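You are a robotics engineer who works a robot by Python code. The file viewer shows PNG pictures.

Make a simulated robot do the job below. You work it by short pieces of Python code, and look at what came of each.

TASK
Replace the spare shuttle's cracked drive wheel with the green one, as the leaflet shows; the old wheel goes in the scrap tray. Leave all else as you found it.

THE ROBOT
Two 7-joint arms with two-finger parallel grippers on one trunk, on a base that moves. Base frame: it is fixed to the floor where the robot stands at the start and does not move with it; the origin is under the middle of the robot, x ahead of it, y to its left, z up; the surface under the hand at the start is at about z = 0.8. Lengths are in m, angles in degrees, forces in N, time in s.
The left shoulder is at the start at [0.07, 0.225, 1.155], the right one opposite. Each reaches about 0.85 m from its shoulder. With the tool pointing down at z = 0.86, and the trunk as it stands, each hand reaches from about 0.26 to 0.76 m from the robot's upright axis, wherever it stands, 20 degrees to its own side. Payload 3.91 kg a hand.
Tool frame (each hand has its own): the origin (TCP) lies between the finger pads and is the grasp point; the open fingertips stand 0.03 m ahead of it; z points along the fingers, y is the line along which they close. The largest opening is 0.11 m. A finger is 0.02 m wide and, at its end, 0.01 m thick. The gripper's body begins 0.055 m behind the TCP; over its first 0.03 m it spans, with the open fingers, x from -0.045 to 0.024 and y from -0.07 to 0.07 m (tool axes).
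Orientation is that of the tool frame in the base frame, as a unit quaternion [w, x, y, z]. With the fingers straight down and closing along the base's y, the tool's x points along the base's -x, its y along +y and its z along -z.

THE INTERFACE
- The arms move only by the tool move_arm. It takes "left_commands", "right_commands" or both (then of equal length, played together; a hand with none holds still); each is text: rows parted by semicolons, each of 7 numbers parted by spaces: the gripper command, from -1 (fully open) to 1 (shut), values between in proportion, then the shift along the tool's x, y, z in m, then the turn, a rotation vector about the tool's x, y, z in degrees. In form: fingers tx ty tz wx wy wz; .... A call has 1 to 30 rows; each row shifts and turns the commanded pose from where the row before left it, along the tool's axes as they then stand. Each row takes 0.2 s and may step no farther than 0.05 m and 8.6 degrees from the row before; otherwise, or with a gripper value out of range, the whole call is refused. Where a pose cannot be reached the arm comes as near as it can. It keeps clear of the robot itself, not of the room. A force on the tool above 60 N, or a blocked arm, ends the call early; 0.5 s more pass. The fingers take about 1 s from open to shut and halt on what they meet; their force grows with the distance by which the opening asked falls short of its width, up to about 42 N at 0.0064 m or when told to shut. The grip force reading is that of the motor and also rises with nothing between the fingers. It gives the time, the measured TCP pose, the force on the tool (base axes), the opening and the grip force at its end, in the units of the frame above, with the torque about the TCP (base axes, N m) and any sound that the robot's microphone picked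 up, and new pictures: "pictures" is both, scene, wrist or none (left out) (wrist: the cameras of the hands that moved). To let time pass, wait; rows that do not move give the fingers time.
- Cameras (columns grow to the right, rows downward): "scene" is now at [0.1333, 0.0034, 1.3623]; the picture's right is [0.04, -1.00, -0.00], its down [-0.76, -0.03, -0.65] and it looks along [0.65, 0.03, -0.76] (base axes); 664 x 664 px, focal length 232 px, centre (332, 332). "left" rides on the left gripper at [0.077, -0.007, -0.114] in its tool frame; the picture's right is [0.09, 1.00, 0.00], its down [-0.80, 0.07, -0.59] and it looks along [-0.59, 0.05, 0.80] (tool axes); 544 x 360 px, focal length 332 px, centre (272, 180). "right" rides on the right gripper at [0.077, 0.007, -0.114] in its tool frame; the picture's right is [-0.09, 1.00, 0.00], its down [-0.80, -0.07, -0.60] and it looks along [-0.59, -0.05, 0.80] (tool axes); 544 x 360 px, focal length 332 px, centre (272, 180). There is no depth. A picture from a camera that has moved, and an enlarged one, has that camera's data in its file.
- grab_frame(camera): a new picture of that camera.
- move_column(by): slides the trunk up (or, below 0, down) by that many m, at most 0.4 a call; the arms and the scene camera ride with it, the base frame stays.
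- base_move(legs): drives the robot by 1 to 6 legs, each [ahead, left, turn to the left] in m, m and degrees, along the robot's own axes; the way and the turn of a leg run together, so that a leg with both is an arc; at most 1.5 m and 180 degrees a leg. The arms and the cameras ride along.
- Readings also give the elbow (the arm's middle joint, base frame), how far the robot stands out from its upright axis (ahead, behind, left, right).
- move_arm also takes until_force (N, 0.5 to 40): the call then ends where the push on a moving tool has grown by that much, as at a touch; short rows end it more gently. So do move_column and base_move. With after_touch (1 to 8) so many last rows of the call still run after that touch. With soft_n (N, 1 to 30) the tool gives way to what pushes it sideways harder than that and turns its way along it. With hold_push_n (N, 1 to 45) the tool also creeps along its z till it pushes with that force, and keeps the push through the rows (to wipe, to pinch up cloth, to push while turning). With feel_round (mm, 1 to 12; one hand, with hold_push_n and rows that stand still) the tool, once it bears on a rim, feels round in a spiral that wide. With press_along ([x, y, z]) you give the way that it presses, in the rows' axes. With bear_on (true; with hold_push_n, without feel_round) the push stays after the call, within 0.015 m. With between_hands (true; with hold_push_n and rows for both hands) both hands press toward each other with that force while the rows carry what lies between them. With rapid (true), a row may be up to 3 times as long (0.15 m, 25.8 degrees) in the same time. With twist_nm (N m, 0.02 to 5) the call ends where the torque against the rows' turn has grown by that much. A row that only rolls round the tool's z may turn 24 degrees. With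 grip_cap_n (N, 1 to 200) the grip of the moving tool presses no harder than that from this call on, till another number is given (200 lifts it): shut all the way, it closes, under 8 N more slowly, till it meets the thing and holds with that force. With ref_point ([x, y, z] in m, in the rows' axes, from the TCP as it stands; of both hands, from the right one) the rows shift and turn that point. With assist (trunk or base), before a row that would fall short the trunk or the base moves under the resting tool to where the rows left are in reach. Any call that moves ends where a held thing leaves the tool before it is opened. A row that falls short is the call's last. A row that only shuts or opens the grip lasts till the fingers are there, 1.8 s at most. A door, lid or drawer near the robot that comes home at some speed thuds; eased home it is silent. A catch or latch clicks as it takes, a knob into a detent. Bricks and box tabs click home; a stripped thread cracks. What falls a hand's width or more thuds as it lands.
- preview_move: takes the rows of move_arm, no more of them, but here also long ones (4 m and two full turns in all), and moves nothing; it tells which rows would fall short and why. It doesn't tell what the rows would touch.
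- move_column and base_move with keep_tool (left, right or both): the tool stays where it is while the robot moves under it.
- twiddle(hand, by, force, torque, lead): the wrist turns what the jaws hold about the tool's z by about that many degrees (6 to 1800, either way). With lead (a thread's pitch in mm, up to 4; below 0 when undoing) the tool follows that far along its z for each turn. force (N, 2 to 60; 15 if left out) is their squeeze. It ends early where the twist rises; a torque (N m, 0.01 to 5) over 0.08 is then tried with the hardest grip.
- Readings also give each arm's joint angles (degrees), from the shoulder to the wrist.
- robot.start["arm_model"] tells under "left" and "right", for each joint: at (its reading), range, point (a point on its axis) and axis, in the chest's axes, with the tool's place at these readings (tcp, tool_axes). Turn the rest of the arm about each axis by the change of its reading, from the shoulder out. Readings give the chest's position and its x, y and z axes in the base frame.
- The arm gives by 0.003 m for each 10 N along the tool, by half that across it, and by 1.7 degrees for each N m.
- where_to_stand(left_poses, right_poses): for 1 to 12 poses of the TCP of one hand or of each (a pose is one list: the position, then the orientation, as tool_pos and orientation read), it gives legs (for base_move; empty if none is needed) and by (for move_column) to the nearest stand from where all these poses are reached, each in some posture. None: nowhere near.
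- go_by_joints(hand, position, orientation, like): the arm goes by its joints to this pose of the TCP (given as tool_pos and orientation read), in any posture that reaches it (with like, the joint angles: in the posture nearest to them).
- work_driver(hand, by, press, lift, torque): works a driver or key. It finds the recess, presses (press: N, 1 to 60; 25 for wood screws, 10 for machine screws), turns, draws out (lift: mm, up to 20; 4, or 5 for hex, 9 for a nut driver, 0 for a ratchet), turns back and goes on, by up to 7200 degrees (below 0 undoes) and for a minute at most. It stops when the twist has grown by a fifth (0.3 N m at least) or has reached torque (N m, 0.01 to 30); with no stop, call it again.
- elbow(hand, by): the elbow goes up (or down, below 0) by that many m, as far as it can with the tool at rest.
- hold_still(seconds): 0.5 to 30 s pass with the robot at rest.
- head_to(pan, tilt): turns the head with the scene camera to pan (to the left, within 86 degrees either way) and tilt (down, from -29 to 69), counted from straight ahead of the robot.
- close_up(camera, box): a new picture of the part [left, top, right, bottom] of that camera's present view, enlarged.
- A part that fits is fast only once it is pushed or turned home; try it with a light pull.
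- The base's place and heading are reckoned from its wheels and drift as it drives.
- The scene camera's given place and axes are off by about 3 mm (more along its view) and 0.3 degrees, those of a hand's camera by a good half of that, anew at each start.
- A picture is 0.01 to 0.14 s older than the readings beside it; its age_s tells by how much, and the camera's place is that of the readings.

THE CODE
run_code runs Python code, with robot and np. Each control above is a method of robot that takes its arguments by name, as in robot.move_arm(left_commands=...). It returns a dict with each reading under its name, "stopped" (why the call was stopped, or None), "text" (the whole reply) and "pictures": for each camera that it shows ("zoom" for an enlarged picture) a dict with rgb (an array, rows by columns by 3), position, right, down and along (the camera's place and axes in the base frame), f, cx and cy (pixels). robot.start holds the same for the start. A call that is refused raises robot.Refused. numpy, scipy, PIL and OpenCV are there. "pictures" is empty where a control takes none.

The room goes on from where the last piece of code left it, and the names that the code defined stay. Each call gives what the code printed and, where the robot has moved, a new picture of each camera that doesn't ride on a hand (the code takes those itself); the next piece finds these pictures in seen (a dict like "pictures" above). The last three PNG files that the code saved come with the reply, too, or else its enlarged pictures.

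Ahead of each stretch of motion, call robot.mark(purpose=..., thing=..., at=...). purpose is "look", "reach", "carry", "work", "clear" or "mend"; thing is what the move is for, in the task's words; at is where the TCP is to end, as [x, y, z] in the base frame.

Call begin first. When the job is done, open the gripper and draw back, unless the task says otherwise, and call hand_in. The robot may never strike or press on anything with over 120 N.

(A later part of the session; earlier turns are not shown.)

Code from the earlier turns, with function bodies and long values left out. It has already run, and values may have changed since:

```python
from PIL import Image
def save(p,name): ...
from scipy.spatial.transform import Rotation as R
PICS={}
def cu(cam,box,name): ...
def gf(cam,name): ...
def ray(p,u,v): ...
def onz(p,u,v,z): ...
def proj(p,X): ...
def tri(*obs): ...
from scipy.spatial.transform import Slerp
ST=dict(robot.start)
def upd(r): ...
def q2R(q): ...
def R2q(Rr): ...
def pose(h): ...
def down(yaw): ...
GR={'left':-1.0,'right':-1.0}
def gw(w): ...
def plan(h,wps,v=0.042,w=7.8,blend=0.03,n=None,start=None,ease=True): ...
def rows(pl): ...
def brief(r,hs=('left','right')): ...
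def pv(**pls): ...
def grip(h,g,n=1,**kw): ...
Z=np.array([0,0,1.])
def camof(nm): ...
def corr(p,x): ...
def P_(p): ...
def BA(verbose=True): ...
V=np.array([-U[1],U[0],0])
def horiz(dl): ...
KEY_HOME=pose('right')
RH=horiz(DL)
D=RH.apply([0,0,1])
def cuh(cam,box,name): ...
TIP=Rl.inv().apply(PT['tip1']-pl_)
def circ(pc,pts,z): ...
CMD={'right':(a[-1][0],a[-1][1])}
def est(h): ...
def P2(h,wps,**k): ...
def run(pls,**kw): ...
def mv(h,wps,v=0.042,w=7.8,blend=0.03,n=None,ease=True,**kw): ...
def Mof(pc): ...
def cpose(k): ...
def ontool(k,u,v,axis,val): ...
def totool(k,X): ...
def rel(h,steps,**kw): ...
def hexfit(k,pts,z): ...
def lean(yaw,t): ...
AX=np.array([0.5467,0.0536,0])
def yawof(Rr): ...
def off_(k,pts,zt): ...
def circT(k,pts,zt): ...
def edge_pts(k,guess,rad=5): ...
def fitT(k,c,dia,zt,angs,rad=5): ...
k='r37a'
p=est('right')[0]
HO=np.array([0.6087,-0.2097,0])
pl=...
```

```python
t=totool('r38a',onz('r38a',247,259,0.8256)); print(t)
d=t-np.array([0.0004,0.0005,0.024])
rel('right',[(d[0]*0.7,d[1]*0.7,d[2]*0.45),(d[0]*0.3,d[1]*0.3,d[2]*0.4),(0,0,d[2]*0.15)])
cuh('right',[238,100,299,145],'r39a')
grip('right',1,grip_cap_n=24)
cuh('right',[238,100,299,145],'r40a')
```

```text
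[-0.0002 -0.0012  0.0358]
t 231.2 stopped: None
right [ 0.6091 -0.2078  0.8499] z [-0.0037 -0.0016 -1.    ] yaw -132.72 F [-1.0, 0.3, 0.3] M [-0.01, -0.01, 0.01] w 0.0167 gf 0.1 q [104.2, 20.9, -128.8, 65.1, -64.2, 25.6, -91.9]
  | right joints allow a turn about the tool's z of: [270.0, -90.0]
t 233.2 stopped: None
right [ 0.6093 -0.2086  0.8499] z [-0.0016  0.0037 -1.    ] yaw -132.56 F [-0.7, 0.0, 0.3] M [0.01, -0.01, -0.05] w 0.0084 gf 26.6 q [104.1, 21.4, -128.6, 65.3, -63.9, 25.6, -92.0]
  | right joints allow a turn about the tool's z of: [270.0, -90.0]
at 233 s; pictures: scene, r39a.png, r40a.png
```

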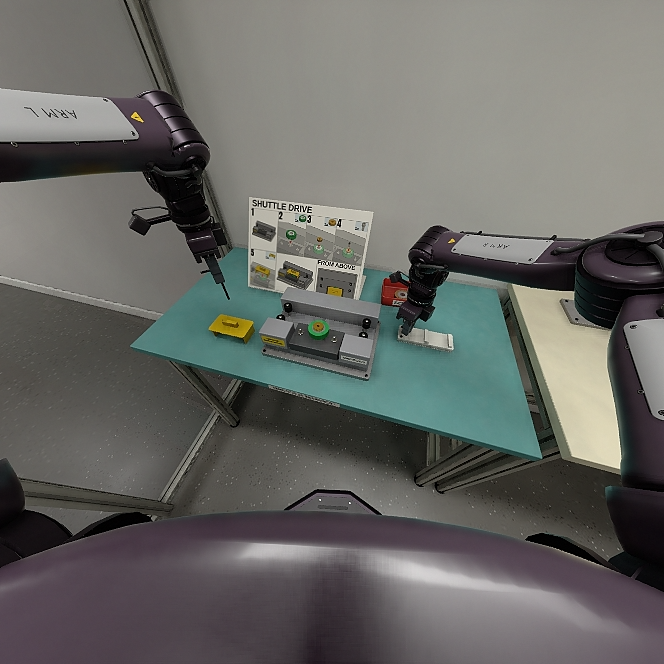

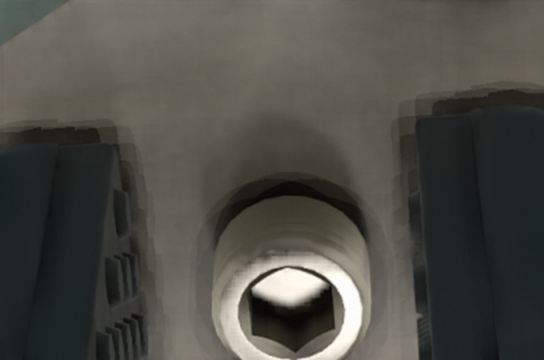

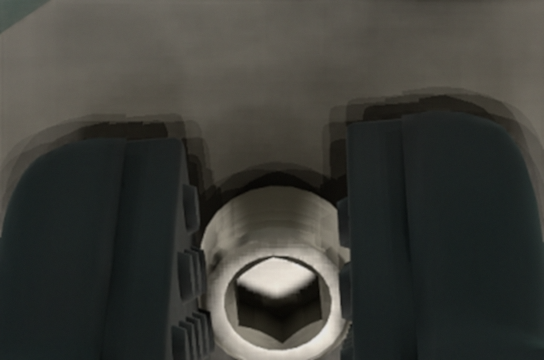

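```python
p=est('right')[0]; tg=AX+Z*0.956
robot.mark(purpose='carry',thing='wheel screw',at=[AX[0],AX[1],0.94])
pl=P2('right',[(p+Z*0.016,),(p+Z*0.06,),([0.598,-0.185,0.99],),(tg+Z*0.04,down(227)),(tg,)],blend=0.03,n=14)
run({'right':pl},tail=1)
cuh('right',[225,85,316,145],'r41a')
cuh('scene',[298,305,338,345],'s34z')
```

```text
t 237.1 stopped: None
right [0.5467 0.0544 0.9558] z [-0.0053  0.0021 -1.    ] yaw -132.97 F [-0.1, 0.0, 0.3] M [0.0, 0.02, -0.01] w 0.0084 gf 26.6 q [115.4, -8.8, -121.2, 62.7, -69.6, 38.0, -65.5]
  | right joints allow a turn about the tool's z of: [240.0, -130.0]
  err mm right [ 0.   0.8 -0.2]
at 237 s; pictures: scene, r41a.png, s34z.png
```

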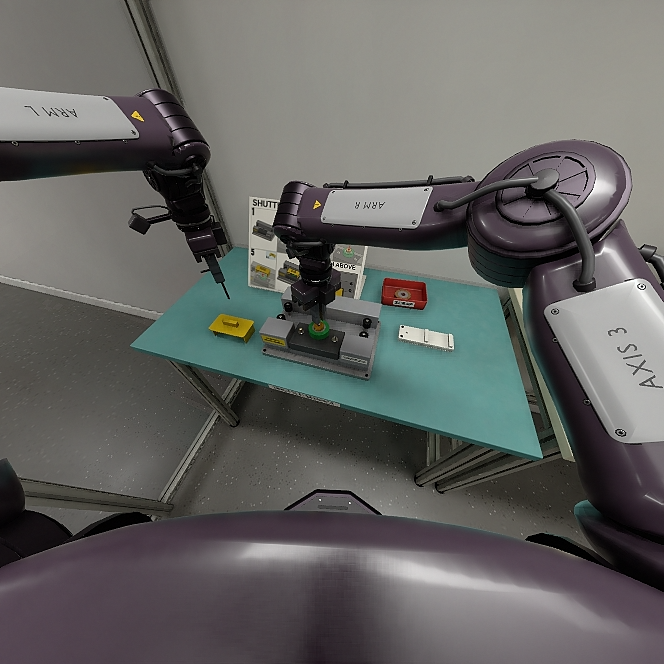

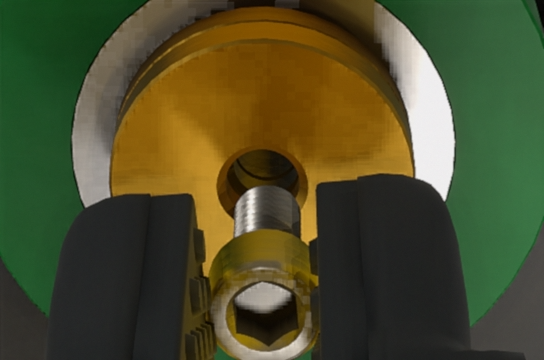

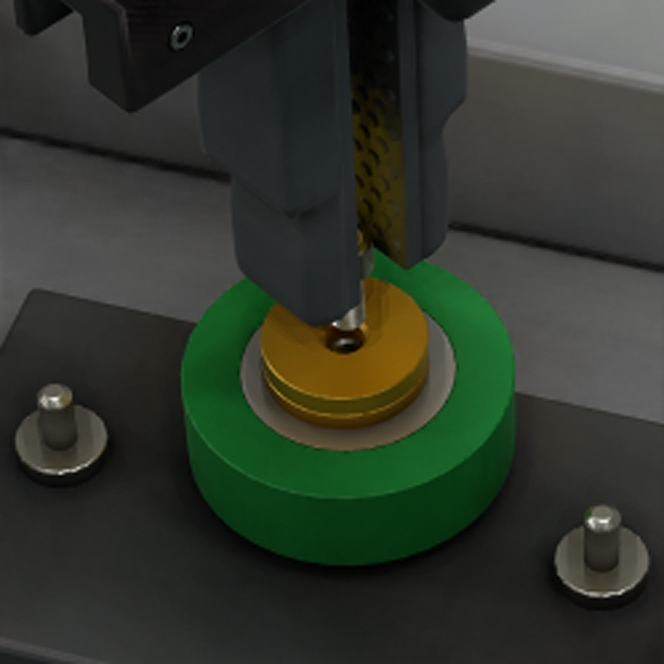

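```python
zw=totool('r41a',AX+Z*0.906)[2]; print(zw)
for z_ in (0.049,0.050,0.051):
    print(z_,'washer',fitT('r41a',(-0.0005,0.0001),0.0276,z_,list(range(-80,81,8)),8),'hub',fitT('r41a',(-0.0005,0.0001),0.036,z_+0.008,list(range(-100,-30,8))+list(range(38,100,8)),8),ontool('r41a',262,189,2,z_))
print('tip edge',ontool('r41a',268,186,2,0.045),'head',ontool('r41a',264,314,2,0.0238))
```

```text
0.04882889528363699
0.049 washer (array([ 0.0004, -0.0001]), np.float64(0.02744719689419565)) hub (array([-0.0003,  0.0001]), np.float64(0.03597626687526369)) [-0.0001  0.      0.049 ]
0.05 washer (array([-0.0001, -0.0002]), np.float64(0.027614774066555773)) hub (array([-0.0008,  0.    ]), np.float64(0.03618791931332838)) [-0.0005 -0.      0.05  ]
0.051 washer (array([-0.0006, -0.0002]), np.float64(0.027907574695008888)) hub (array([-0.0012, -0.    ]), np.float64(0.0364085671505713)) [-0.001  -0.0001  0.051 ]
tip edge [0.0021 0.0008 0.045 ] head [0.001  0.0005 0.0238]
at 237 s; pictures: none, as the robot has not moved
```

```python
r=rel('right',[(0.0002,-0.0007,0.002),(0,0,0.002)]+[(0,0,0.003)]*5,until_force=4)
cuh('right',[225,85,316,145],'r42a')
cuh('scene',[298,305,338,345],'s35z')
```

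```text
t 239.0 stopped: stopped in row 7 (right hand): the force on the tool changed by as much as was asked; the commanded pose now lies on the row's line, as far along as the tool got
right [0.5466 0.055  0.9431] z [-0.0071  0.0013 -1.    ] yaw -132.97 F [-1.0, -0.1, -0.4] M [0.01, 0.02, 0.02] w 0.0076 gf 24.6 q [114.0, -8.9, -121.6, 62.6, -68.8, 37.0, -65.2]
  | right joints allow a turn about the tool's z of: [240.0, -130.0]
  | stopped in row 7 (right hand): the force on the tool changed by as much as was asked; the commanded pose now lies on the row's line, as far along as the tool got
at 239 s; pictures: scene, r42a.png, s35z.png
```

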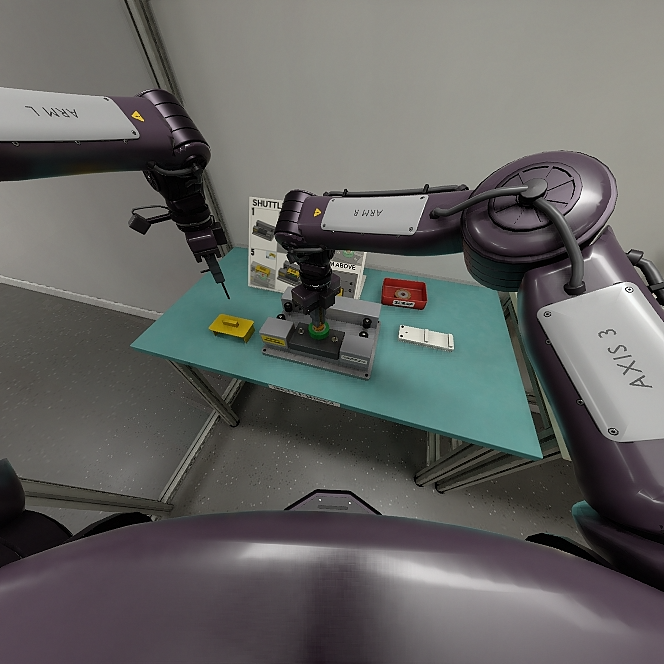

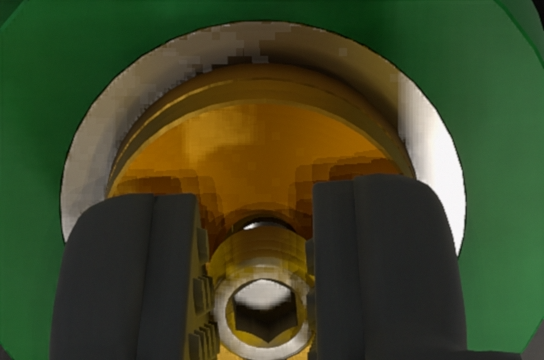

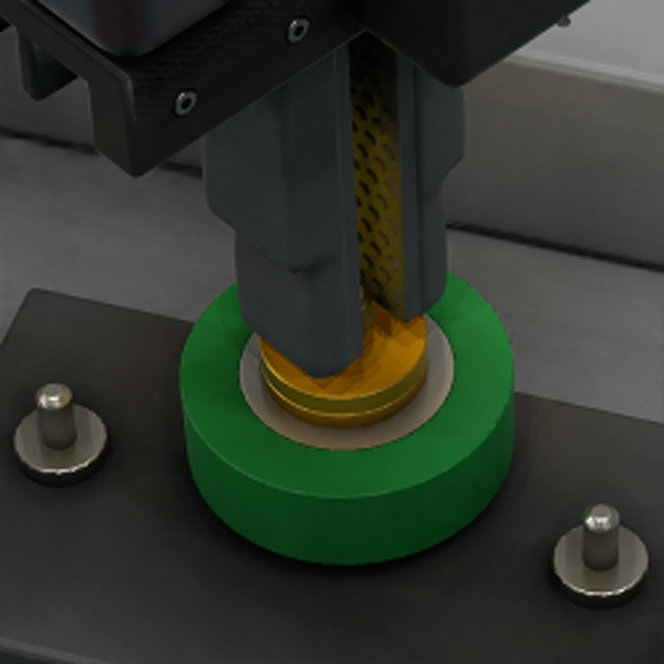

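```python
print(totool('r42a',AX+Z*0.898),cpose('r42a')[0])
for z_ in (0.043,0.044,0.045,0.046):
    print(z_,'hub',fitT('r42a',(-0.0002,0.0002),0.036,z_,list(range(-85,86,8)),8),'washer',fitT('r42a',(0.0003,0.0),0.0276,z_-0.008,list(range(-50,51,8)),8))
print('head',ontool('r42a',263,309,2,0.0238))
cuh('right',[238,100,299,145],'r42b')
```

```text
[-0.0002 -0.0003  0.0439] [0.5473 0.0535 0.9419]
0.043 hub (array([0.0001, 0.0002]), np.float64(0.03573753950816905)) washer (array([0.0006, 0.0002]), np.float64(0.02798270359606486))
0.044 hub (array([-0.0004,  0.0001]), np.float64(0.03593840875879395)) washer (array([0.0007, 0.    ]), np.float64(0.027028128174788515))
0.045 hub (array([-0.0008,  0.0001]), np.float64(0.03616042758734673)) washer (array([-0.0003,  0.0001]), np.float64(0.02817537195122907))
0.046 hub (array([-0.0013,  0.    ]), np.float64(0.03639458508151901)) washer (array([-0.0009,  0.    ]), np.float64(0.028433474680502103))
head [0.0015 0.0005 0.0238]
at 239 s; pictures: r42b.png
```

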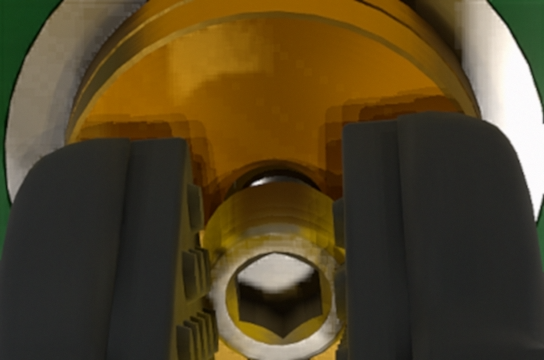

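```python
def crop(k,box,s=4):
    return Image.fromarray(PICS[k]['rgb']).crop(box).resize(((box[2]-box[0])*s,(box[3]-box[1])*s),Image.BICUBIC)
A_=crop('r40a',(190,170,370,360),3);B_=crop('r42b',(190,170,370,360),3)
im=Image.new('RGB',(A_.width*2,A_.height)); im.paste(A_,(0,0)); im.paste(B_,(A_.width,0)); im.save('cmp.png')
```

```text
at 239 s; pictures: cmp.png
```

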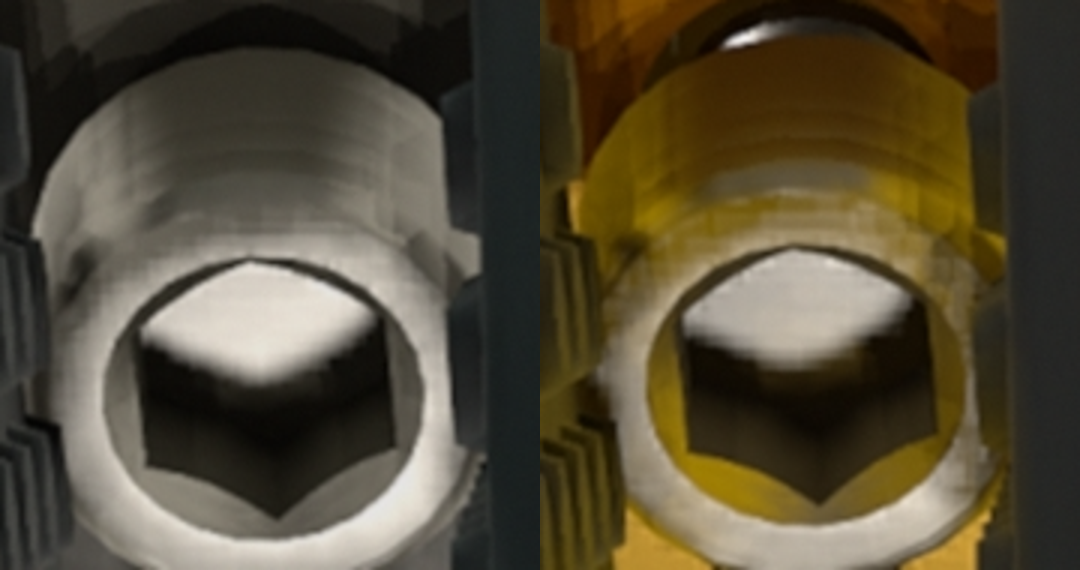

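```python
robot.mark(purpose='work',thing='wheel screw',at=[AX[0],AX[1],0.937])
r=upd(robot.twiddle(hand='right',by=720,force=15,lead=1.0)); brief(r,['right']); CMD.pop('right',None)
cuh('right',[225,85,316,145],'r43a')
cuh('scene',[298,305,338,345],'s36z')
```

```text
t 276.0 stopped: None
right [0.5469 0.0533 0.9403] z [ 0.0095 -0.0068 -0.9999] yaw 46.41 F [-0.3, -0.4, -0.6] M [-0.03, -0.03, -0.02] w 0.0147 gf 0.0 q [103.9, -6.5, -104.1, 56.1, -84.7, 19.4, 105.4]
  | fingers rolled: 720.0
  | strokes: 5
at 276 s; pictures: scene, r43a.png, s36z.png
```

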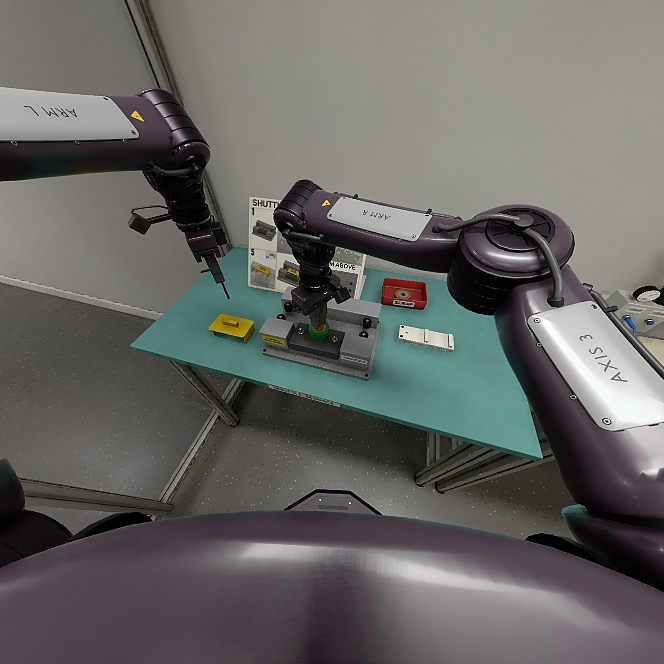

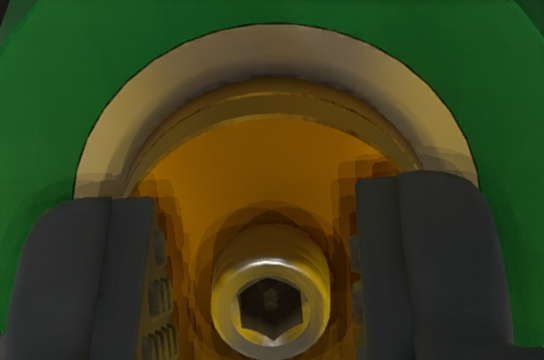

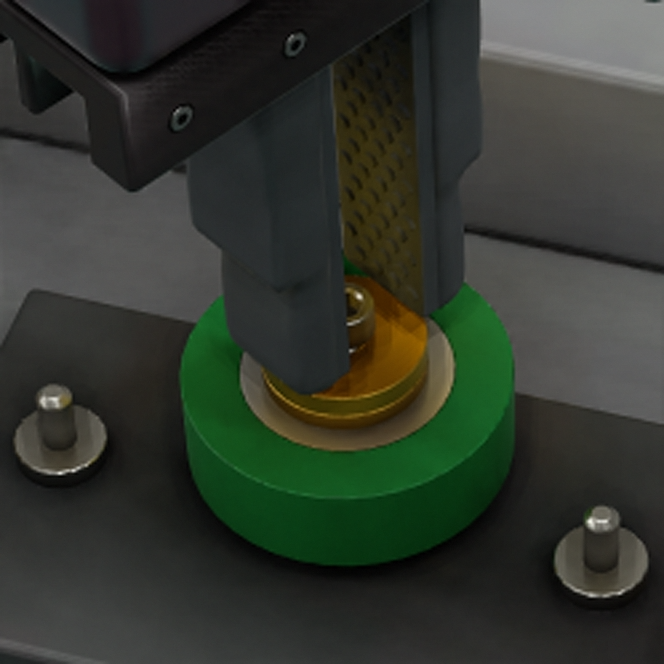

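```python
r=upd(robot.twiddle(hand='right',by=1620,force=15,lead=1.0)); brief(r,['right'])
cuh('right',[225,85,316,145],'r44a')
cuh('scene',[298,305,338,345],'s37z')
```

```text
t 347.3 stopped: None
right [0.5473 0.0542 0.9406] z [ 0.0141 -0.0147 -0.9998] yaw 110.37 F [0.2, 0.5, 0.1] M [-0.03, -0.01, 0.02] w 0.0155 gf 0.0 q [104.1, -6.9, -105.2, 56.3, -83.9, 19.7, 42.1]
  | fingers rolled: 1076.0
  | strokes: 8
at 347 s; pictures: scene, r44a.png, s37z.png
```

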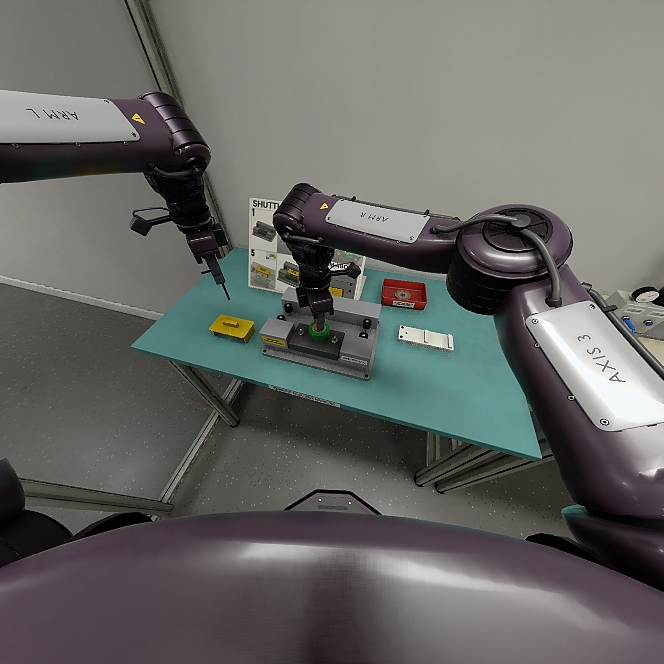

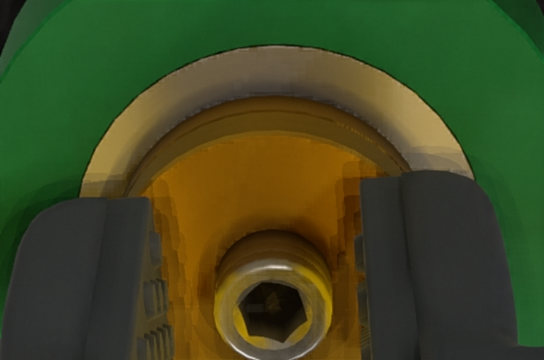

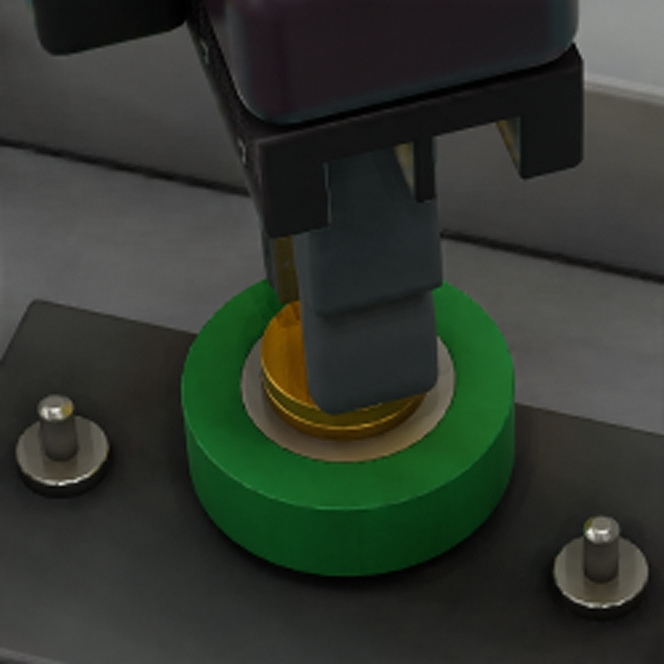

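```python
GR['right']=gw(0.0155)
hc,ha,haf,hl=hexfit('r44a',[(269,278),(299,294),(306,322),(282,345),(248,335),(238,307)],0.9125); print(hc,ha,haf,hl)
ky=-60+((ha+60+30)%60-30); print('key yaw',ky)
Rk=down(ky); SS=np.array([0.5466,0.0542,0.9122]); tgt=SS+Z*0.008-Rk.apply(TIP)
RVIEW=np.array([0.4664,-0.124,1.0])
pr,Rr=est('right')[:2]; mid=Slerp([0,1],R.concatenate([Rr,RH]))
a=P2('right',[(pr+Z*0.02,),(pr+np.array([-0.005,-0.02,0.065]),mid(0.08),gw(0.03)),([0.485,-0.13,1.02],mid(0.45)),(RVIEW,RH,gw(0.06))],blend=0.03)
b=P2('left',[(tgt+Z*0.04+V*0.01,Rk),(tgt,)],blend=0.03,n=11)
b=[b[0]]*(len(a)-len(b))+b
r=pv(left=b,right=a)
```

```text
[0.5462 0.0538] 57.96780831963298 0.005153607117503971 [51.7 56.4 59.3 58.4 58.3  3.6]
key yaw -62.03219168036702
21 rows: every row is in reach
at 347 s; pictures: scene
```

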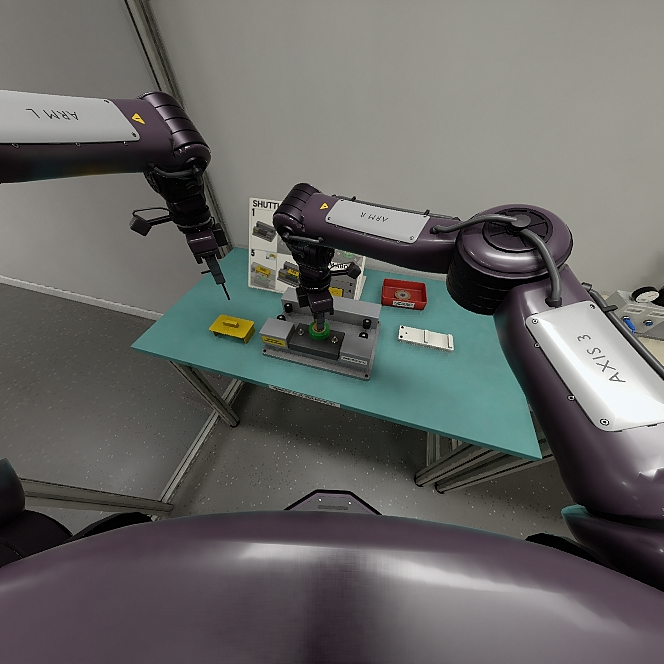

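```python
robot.mark(purpose='carry',thing='hex key',at=list(tgt))
run({'left':b,'right':a},tail=1)
cuh('left',[215,60,306,120],'l13a')
cuh('right',[225,105,316,165],'r45a')
cuh('scene',[298,305,338,345],'s38z')
```

```text
t 352.6 stopped: None
left [0.5482 0.0583 1.0095] z [-0.001  -0.0017 -1.    ] yaw -61.85 F [0.6, 0.4, -0.4] M [0.03, 0.01, 0.0] w 0.0044 gf 41.4 q [125.8, 8.6, -124.4, 78.4, -69.6, 40.2, 94.4]
right [ 0.466 -0.124  0.999] z [0.4725 0.8813 0.008 ] yaw -118.20 F [-1.4, -0.2, -0.2] M [0.01, 0.01, -0.02] w 0.0604 gf 0.1 q [89.3, 79.9, -123.0, 124.1, 22.1, 21.3, -109.2]
  | left joints allow a turn about the tool's z of: [280.0, -80.0]
  | right joints allow a turn about the tool's z of: [280.0, -60.0]
  err mm left [ 1.8  2.9 -0.8]
  err mm right [-0.4  0.  -1. ]
at 353 s; pictures: scene, l13a.png, r45a.png, s38z.png
```

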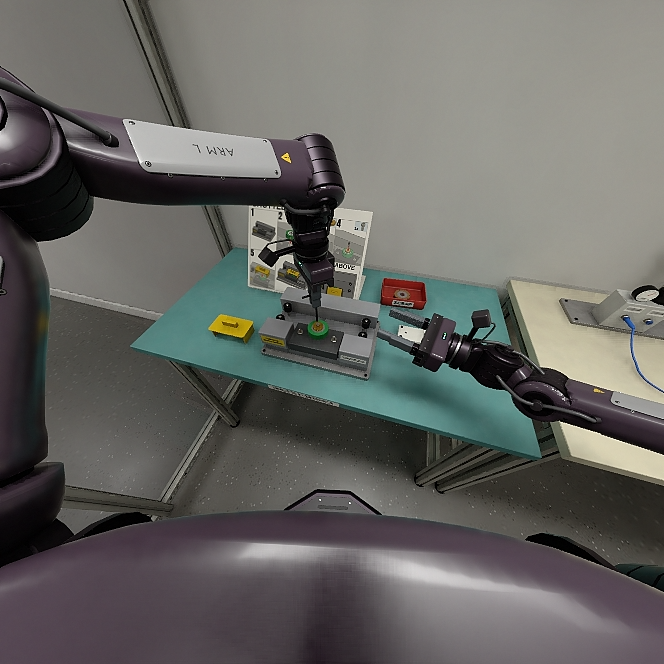

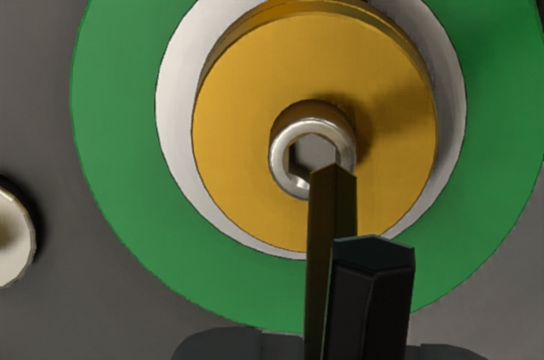

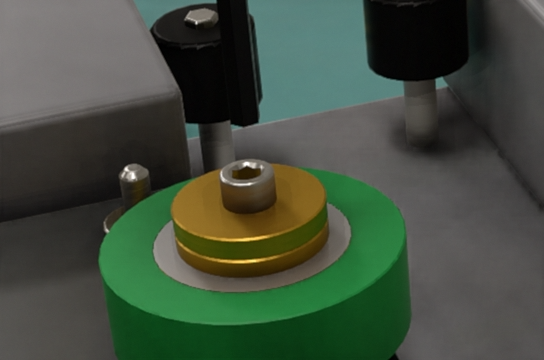

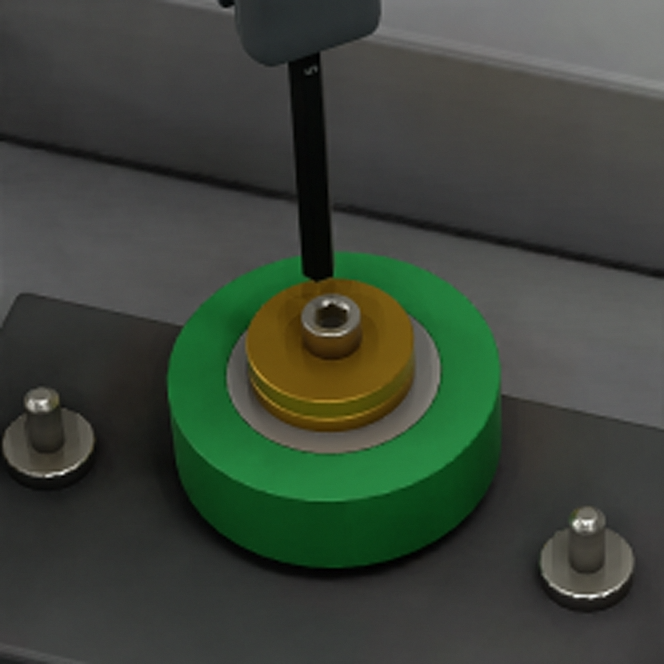

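```python
t_=tri(('l13a',333,189),('r45a',245,118),('s38z',317,273)); s_=tri(('l13a',312,158),('r45a',247,171),('s38z',331,313)); print(t_,s_)
d=s_[0]+Z*0.006-t_[0]; print(d)
dt=pose('left')[1].inv().apply(d)
rel('left',[tuple(dt),(0,0,0)])
cuh('left',[215,60,306,120],'l14a')
cuh('right',[225,105,316,165],'r46a')
cuh('scene',[298,305,338,345],'s39z')
```

```text
(array([0.5487, 0.056 , 0.9206]), [0.001, 0.0013, 0.0004]) (array([0.5472, 0.0543, 0.9117]), [0.0015, 0.0012, 0.0003])
[-0.0015 -0.0017 -0.0029]
t 353.1 stopped: None
left [0.5456 0.0554 1.0069] z [-0.0027 -0.0007 -1.    ] yaw -61.85 F [-0.1, -0.5, -0.5] M [-0.01, 0.0, 0.01] w 0.0044 gf 41.8 q [125.5, 8.5, -124.1, 78.8, -69.5, 39.7, 94.9]
  | left joints allow a turn about the tool's z of: [280.0, -80.0]
at 353 s; pictures: scene, l14a.png, r46a.png, s39z.png
```

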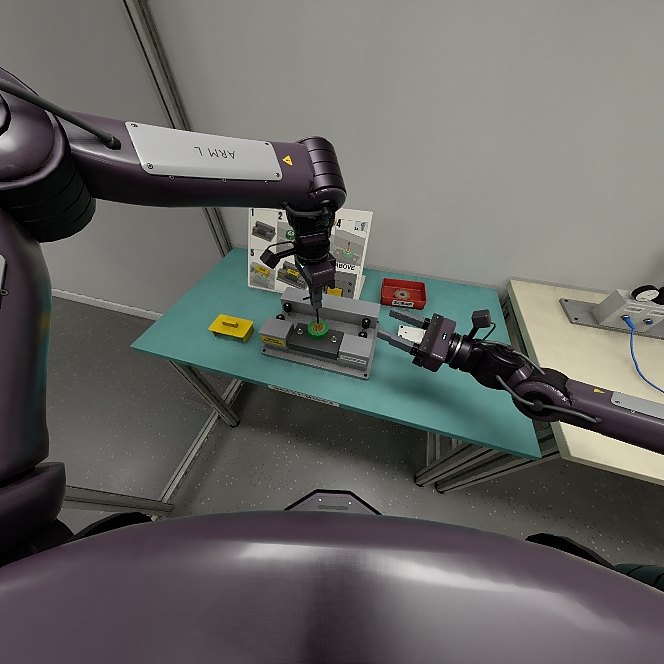

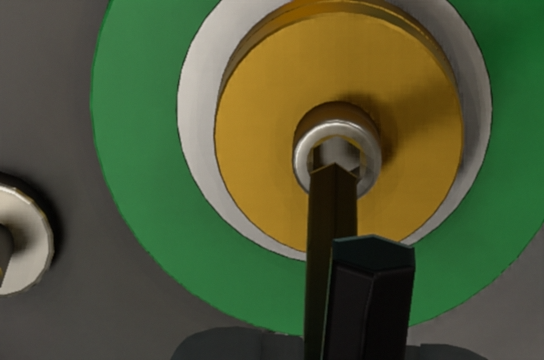

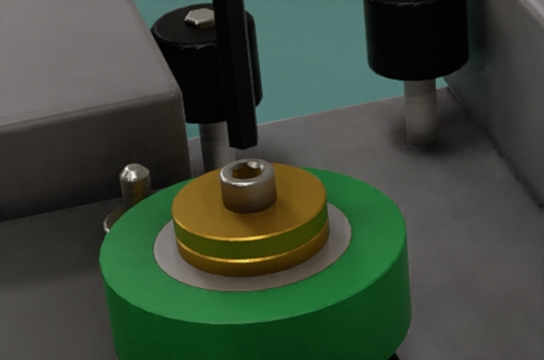

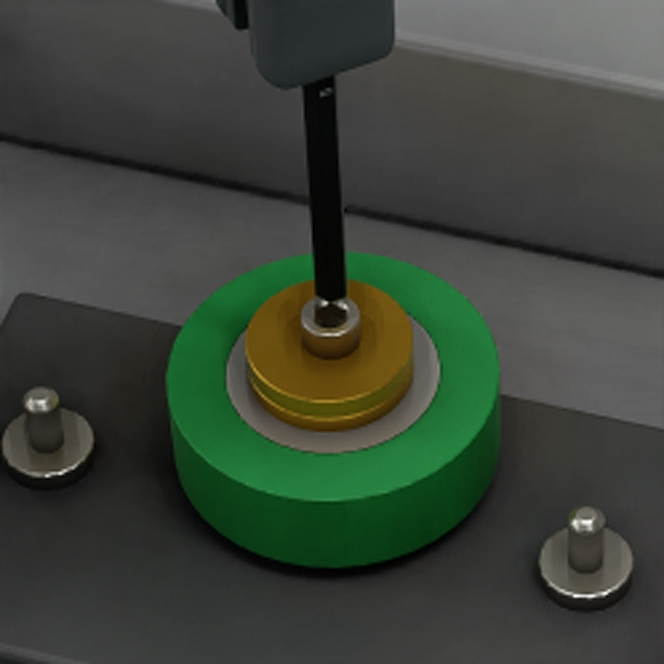

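```python
robot.mark(purpose='work',thing='wheel screw',at=list(pose('left')[0]-Z*0.009))
r=upd(robot.work_driver(hand='left',by=540,press=10,lift=5)); print(r['text']); CMD.pop('left',None)
cuh('left',[215,60,306,120],'l15a')
cuh('right',[225,105,316,165],'r47a')
cuh('scene',[298,305,338,345],'s40z')
```

```text
time_s: 366.9
left_tool_pos: [0.5476, 0.0552, 0.9986]
left_orientation: [-0.003, 0.83, 0.558, 0.004]
left_ft_force: [-0.5, 0.3, 3.0]
left_moment: [0.02, 0.0, 0.05]
left_gripper_width: 0.0043
left_grasp_force: 42.1
left_joint angles: [128.7, 6.1, -130.9, 81.0, -60.9, 42.8, 49.8]
left_elbow: [0.3116, 0.2451, 1.332]
right_tool_pos: [0.466, -0.123, 0.9988]
right_orientation: [-0.366, 0.605, 0.359, 0.609]
right_ft_force: [0.2, -0.7, 0.7]
right_moment: [-0.01, 0.0, -0.02]
right_gripper_width: 0.0604
right_grasp_force: 0.1
right_joint angles: [89.2, 79.8, -123.0, 124.0, 22.2, 21.3, -109.2]
right_elbow: [0.1407, -0.5191, 1.1466]
trunk travel left (down, up): [-0.651, 0.289]
robot x, y, heading: [0.0024, -0.002, -0.0]
stands out: [0.608, 0.265, 0.315, 0.591]
chest position: [0.0039, -0.0021, 1.1556]
chest axes: [[1.0, -0.0001, -0.0038], [0.0001, 1.0, 0.0015], [0.0038, -0.0015, 1.0]]
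head pan, tilt: [2.5, 49.3]
turned: 43.0
stopped: the grip bears no more twist
at 367 s; pictures: scene, l15a.png, r47a.png, s40z.png
```

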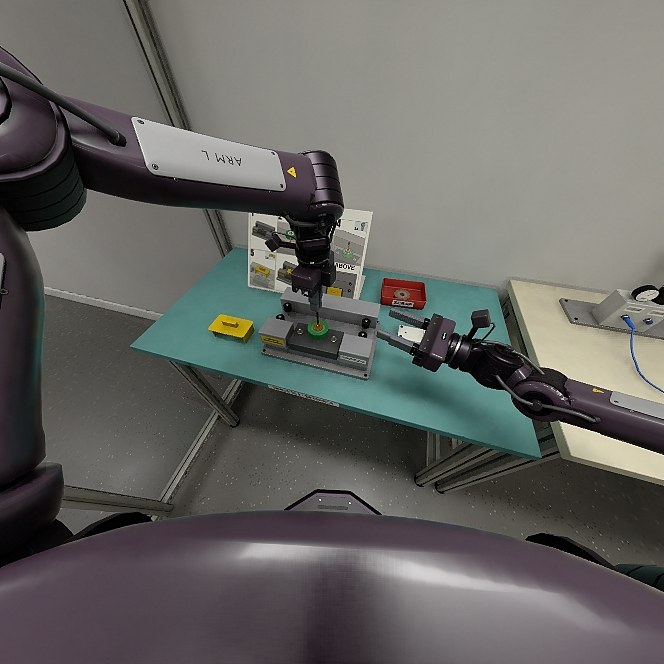

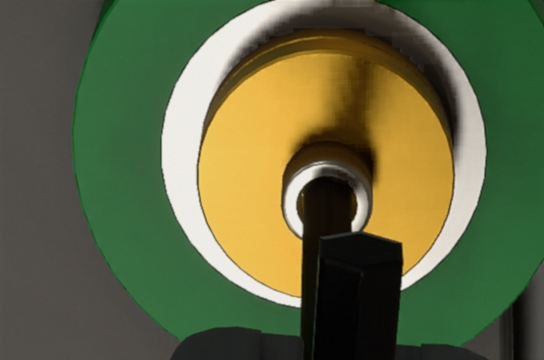

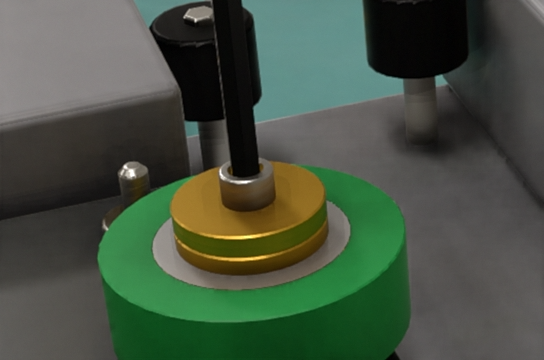

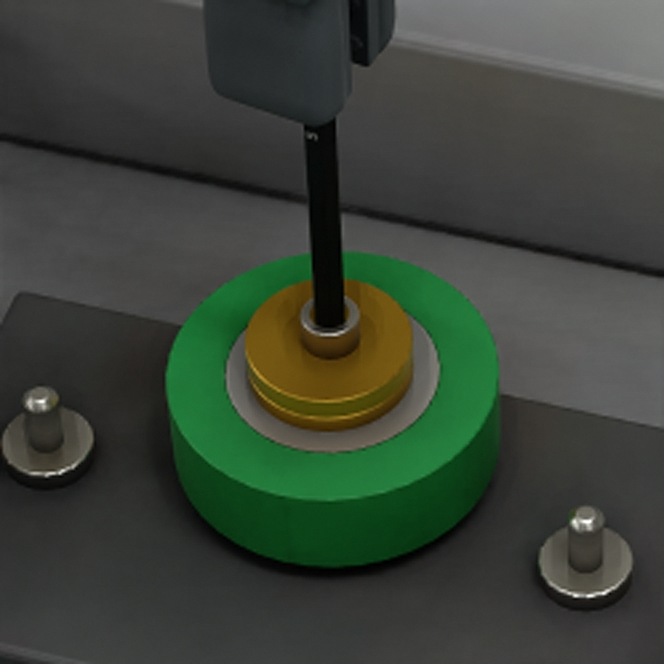

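```python
r=rel('left',[(0,0,0,0,0,1.5)]*8+[(0,0,0)]*2,twist_nm=0.4)
cuh('left',[215,60,306,120],'l16a')
```

```text
t 369.8 stopped: None
left [0.5481 0.0554 0.9986] z [ 0.0079  0.0065 -0.9999] yaw -123.64 F [-1.3, -0.4, 1.2] M [-0.08, 0.0, 0.35] w 0.0044 gf 41.7 q [128.5, 6.3, -130.7, 81.0, -60.9, 42.5, 38.1]
  | left joints allow a turn about the tool's z of: [220.0, -140.0]
at 370 s; pictures: scene, l16a.png
```

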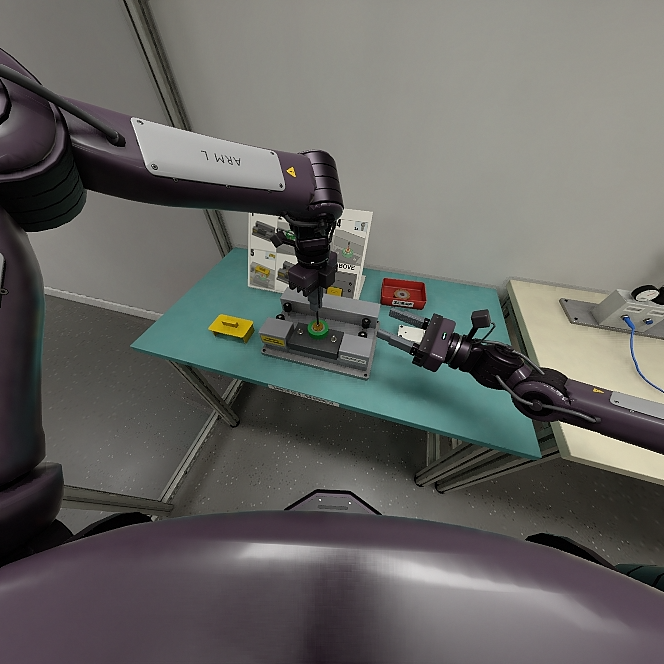

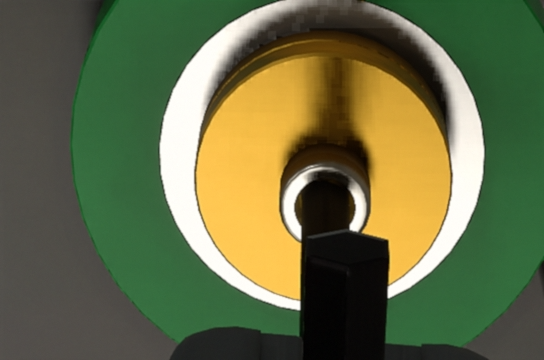

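```python
r=rel('left',[(0,0,0,0,0,1.0)]*7+[(0,0,0)]*2,twist_nm=0.13)
cuh('left',[215,60,306,120],'l17a')
```

```text
t 372.5 stopped: None
left [0.549  0.056  0.9977] z [ 0.002   0.0053 -1.    ] yaw -130.82 F [-1.1, -0.3, 2.2] M [-0.1, -0.14, 0.4] w 0.0044 gf 41.9 q [127.3, 7.0, -128.8, 80.2, -63.4, 41.4, 29.5]
  | left joints allow a turn about the tool's z of: [210.0, -150.0]
at 373 s; pictures: scene, l17a.png
```

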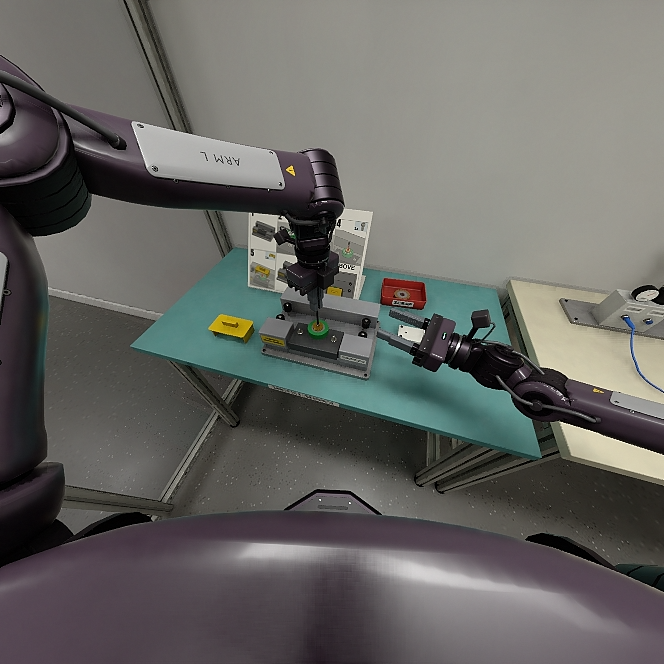

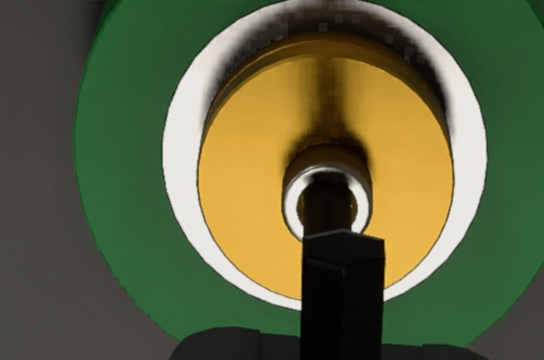

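```python
p,Rr=pose('left')
LH=np.array([0.4995,-0.0609,1.047]); RL=down(-27.7)
robot.mark(purpose='carry',thing='hex key',at=list(LH))
Rb=Rr*R.from_euler('z',-5,degrees=True)
s0=plan('left',[(p,Rb)],n=2)
s1=plan('left',[(p+Z*0.012,Rb),(p+Z*0.05,down(-110)),(LH,RL)],start=s0[-1],blend=0.02)
pl=s0+s1[1:]
r=pv(left=pl)
if 'every row' in r['text']:
    run({'left':pl},tail=1)
    cuh('right',[205,0,335,180],'r48a')
    cuh('left',[230,70,321,130],'l18b')
    cuh('left',[385,25,476,85],'l18a')
```

```text
17 rows: every row is in reach
t 376.5 stopped: None
left [ 0.4985 -0.061   1.0469] z [ 0.  0. -1.] yaw -27.91 F [-1.0, 0.0, -0.2] M [0.02, -0.01, 0.03] w 0.0046 gf 42.0 q [130.1, -6.2, -118.3, 73.8, -70.2, 47.0, 140.3]
  | left joints allow a turn about the tool's z of: [140.0, -40.0]
  err mm left [-1.  -0.1 -0.1]
at 376 s; pictures: scene, r48a.png, l18b.png, l18a.png
```

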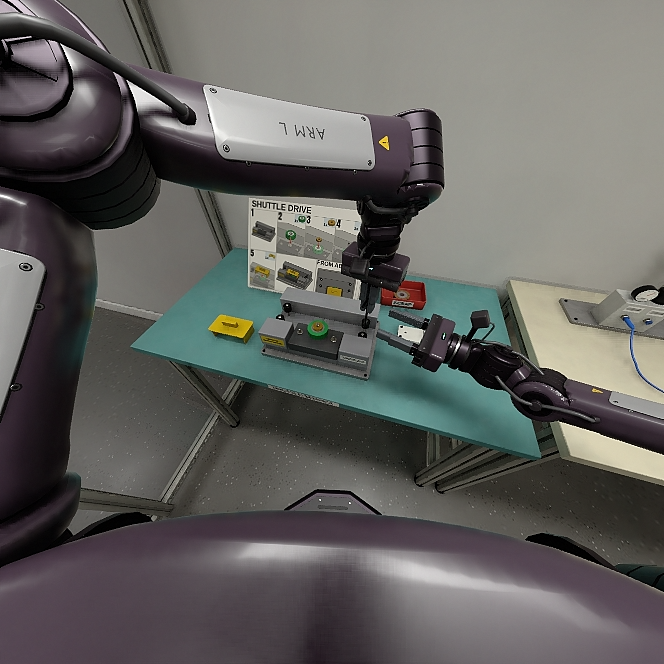

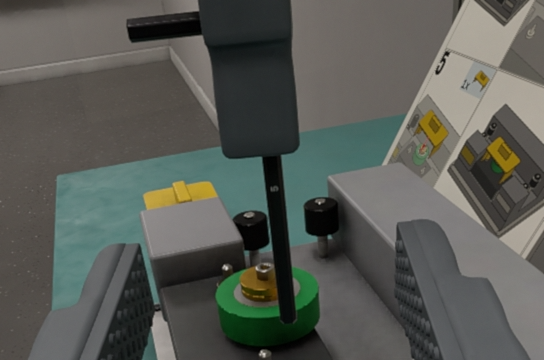

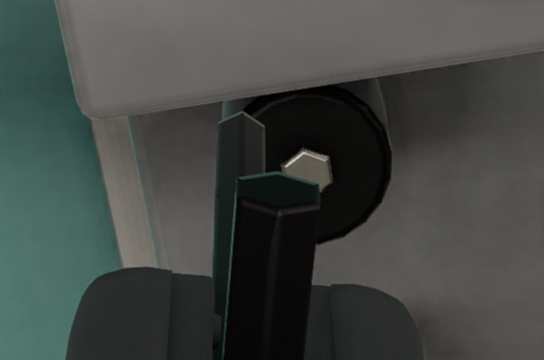

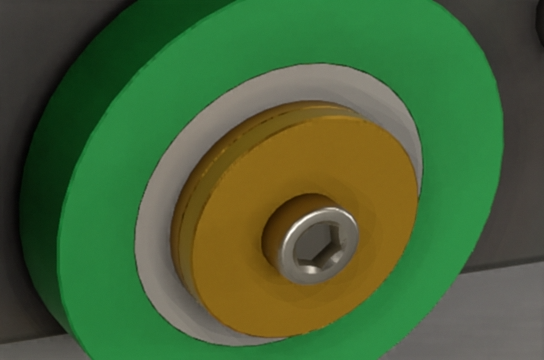

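```python
tp=tri(('r48a',288,318),('l18b',241,136)); print('tip',tp)
kp=np.r_[0.5*(tp[0][:2]+cpose('l18b')[0][:2]),0.9988]; print(kp, 'proj',proj('r48a',kp+Z*0.007))
tg=kp-D*0.0215
robot.mark(purpose='reach',thing='hex key',at=list(tg))
mv('right',[(tg-D*0.02,RH,gw(0.03)),(tg,None,gw(0.02))],v=0.02)
cuh('right',[152,20,392,180],'r49a')
cuh('scene',[340,280,400,340],'s41z')
```

```text
tip (array([ 0.5004, -0.0634,  0.9574]), [0.0003, 0.0003])
[ 0.4994 -0.0629  0.9988] proj [269.294  178.8838]
t 379.1 stopped: None
right [ 0.4895 -0.0822  0.9985] z [0.4697 0.8828 0.0044] yaw -118.02 F [-0.1, -0.6, -0.4] M [-0.02, 0.0, 0.0] w 0.0255 gf 0.0 q [87.2, 69.9, -120.0, 120.6, 24.2, 14.7, -107.2]
  | right joints allow a turn about the tool's z of: [280.0, -70.0]
  err mm right [ 0.2 -0.4 -0.3]
at 379 s; pictures: scene, r49a.png, s41z.png
```

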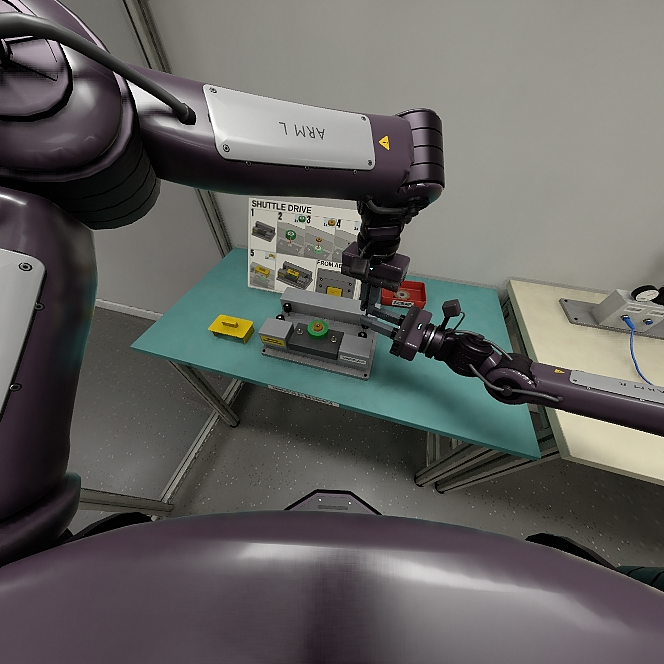

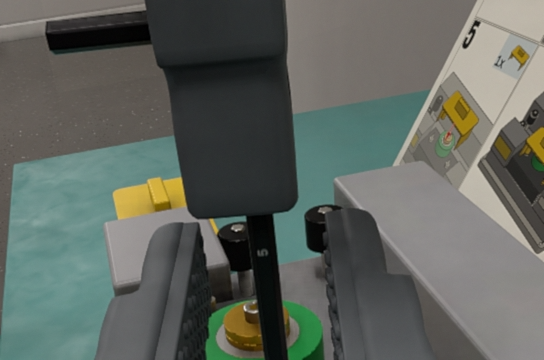

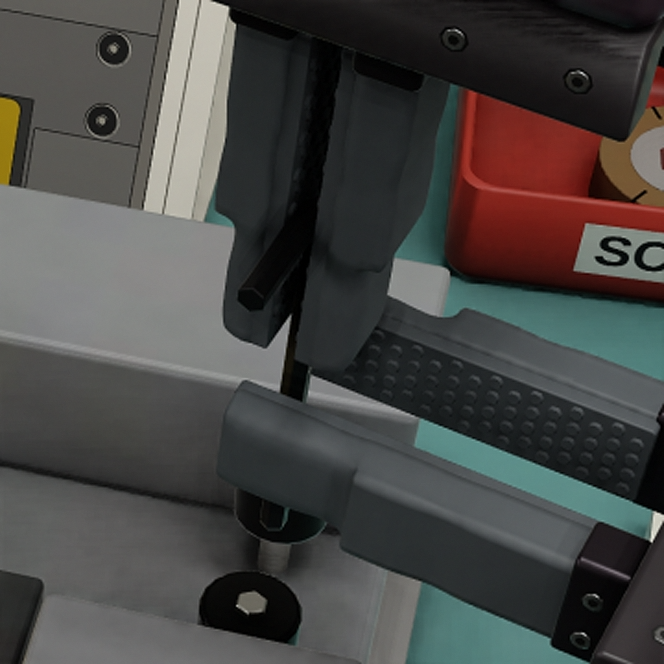

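```python
r=grip('right',1,grip_cap_n=200); brief(r,['left'])
if 0.003<ST['right_gripper_width']<0.0065:
    robot.mark(purpose='clear',thing='hex key',at=list(LH+Z*0.07))
    grip('left',gw(0.022))
    cuh('right',[152,20,392,180],'r50a')
    ph,Rh=KEY_HOME; Rh=down(76.8); kh=np.array([0.5758,-0.2818,0.8488])
    pr,Rr=est('right')[:2]; mid=Slerp([0,1],R.concatenate([Rr,Rh]))
    a=P2('right',[(np.array([0.50,-0.16,1.005]),mid(0.3)),(np.array([0.555,-0.25,0.99]),mid(0.75)),(kh+Z*0.06,Rh),(kh+Z*0.014,)],blend=0.04)
    a=[a[0]]*3+a
    p=est('left')[0]; cp=np.array([0.5969,0.3262,0.8695])
    b=P2('left',[(p+Z*0.065,),([0.56,0.18,1.09],down(-18),gw(0.05)),(cp+Z*0.12,down(-13.1),gw(0.066)),(cp+Z*0.05,)],blend=0.035,n=18)
    r=pv(left=b,right=a)
```

```text
t 379.6 stopped: None
right [ 0.4892 -0.0822  0.9986] z [ 0.4659  0.8848 -0.0044] yaw -117.77 F [-1.1, -0.2, -0.3] M [-0.06, -0.09, 0.01] w 0.0044 gf 42.2 q [87.6, 70.0, -120.0, 120.8, 23.5, 14.5, -107.4]
  | right joints allow a turn about the tool's z of: [280.0, -70.0]
t 379.6 stopped: None
left [ 0.4986 -0.0612  1.0471] z [-0.0034  0.0029 -1.    ] yaw -27.91 F [0.0, -0.8, -0.1] M [0.0, 0.07, 0.01] w 0.0046 gf 42.1 q [130.2, -6.4, -118.4, 73.6, -70.3, 47.2, 140.1]
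  | right joints allow a turn about the tool's z of: [280.0, -70.0]
t 380.6 stopped: None
left [ 0.4987 -0.0615  1.0474] z [ 0.0053  0.0049 -1.    ] yaw -28.02 F [0.4, 0.1, 0.0] M [0.01, 0.02, 0.01] w 0.0224 gf 0.1 q [130.3, -6.3, -118.3, 73.9, -70.3, 46.8, 140.3]
  | left joints allow a turn about the tool's z of: [140.0, -40.0]
28 rows: every row is in reach
at 381 s; pictures: scene, r50a.png
```

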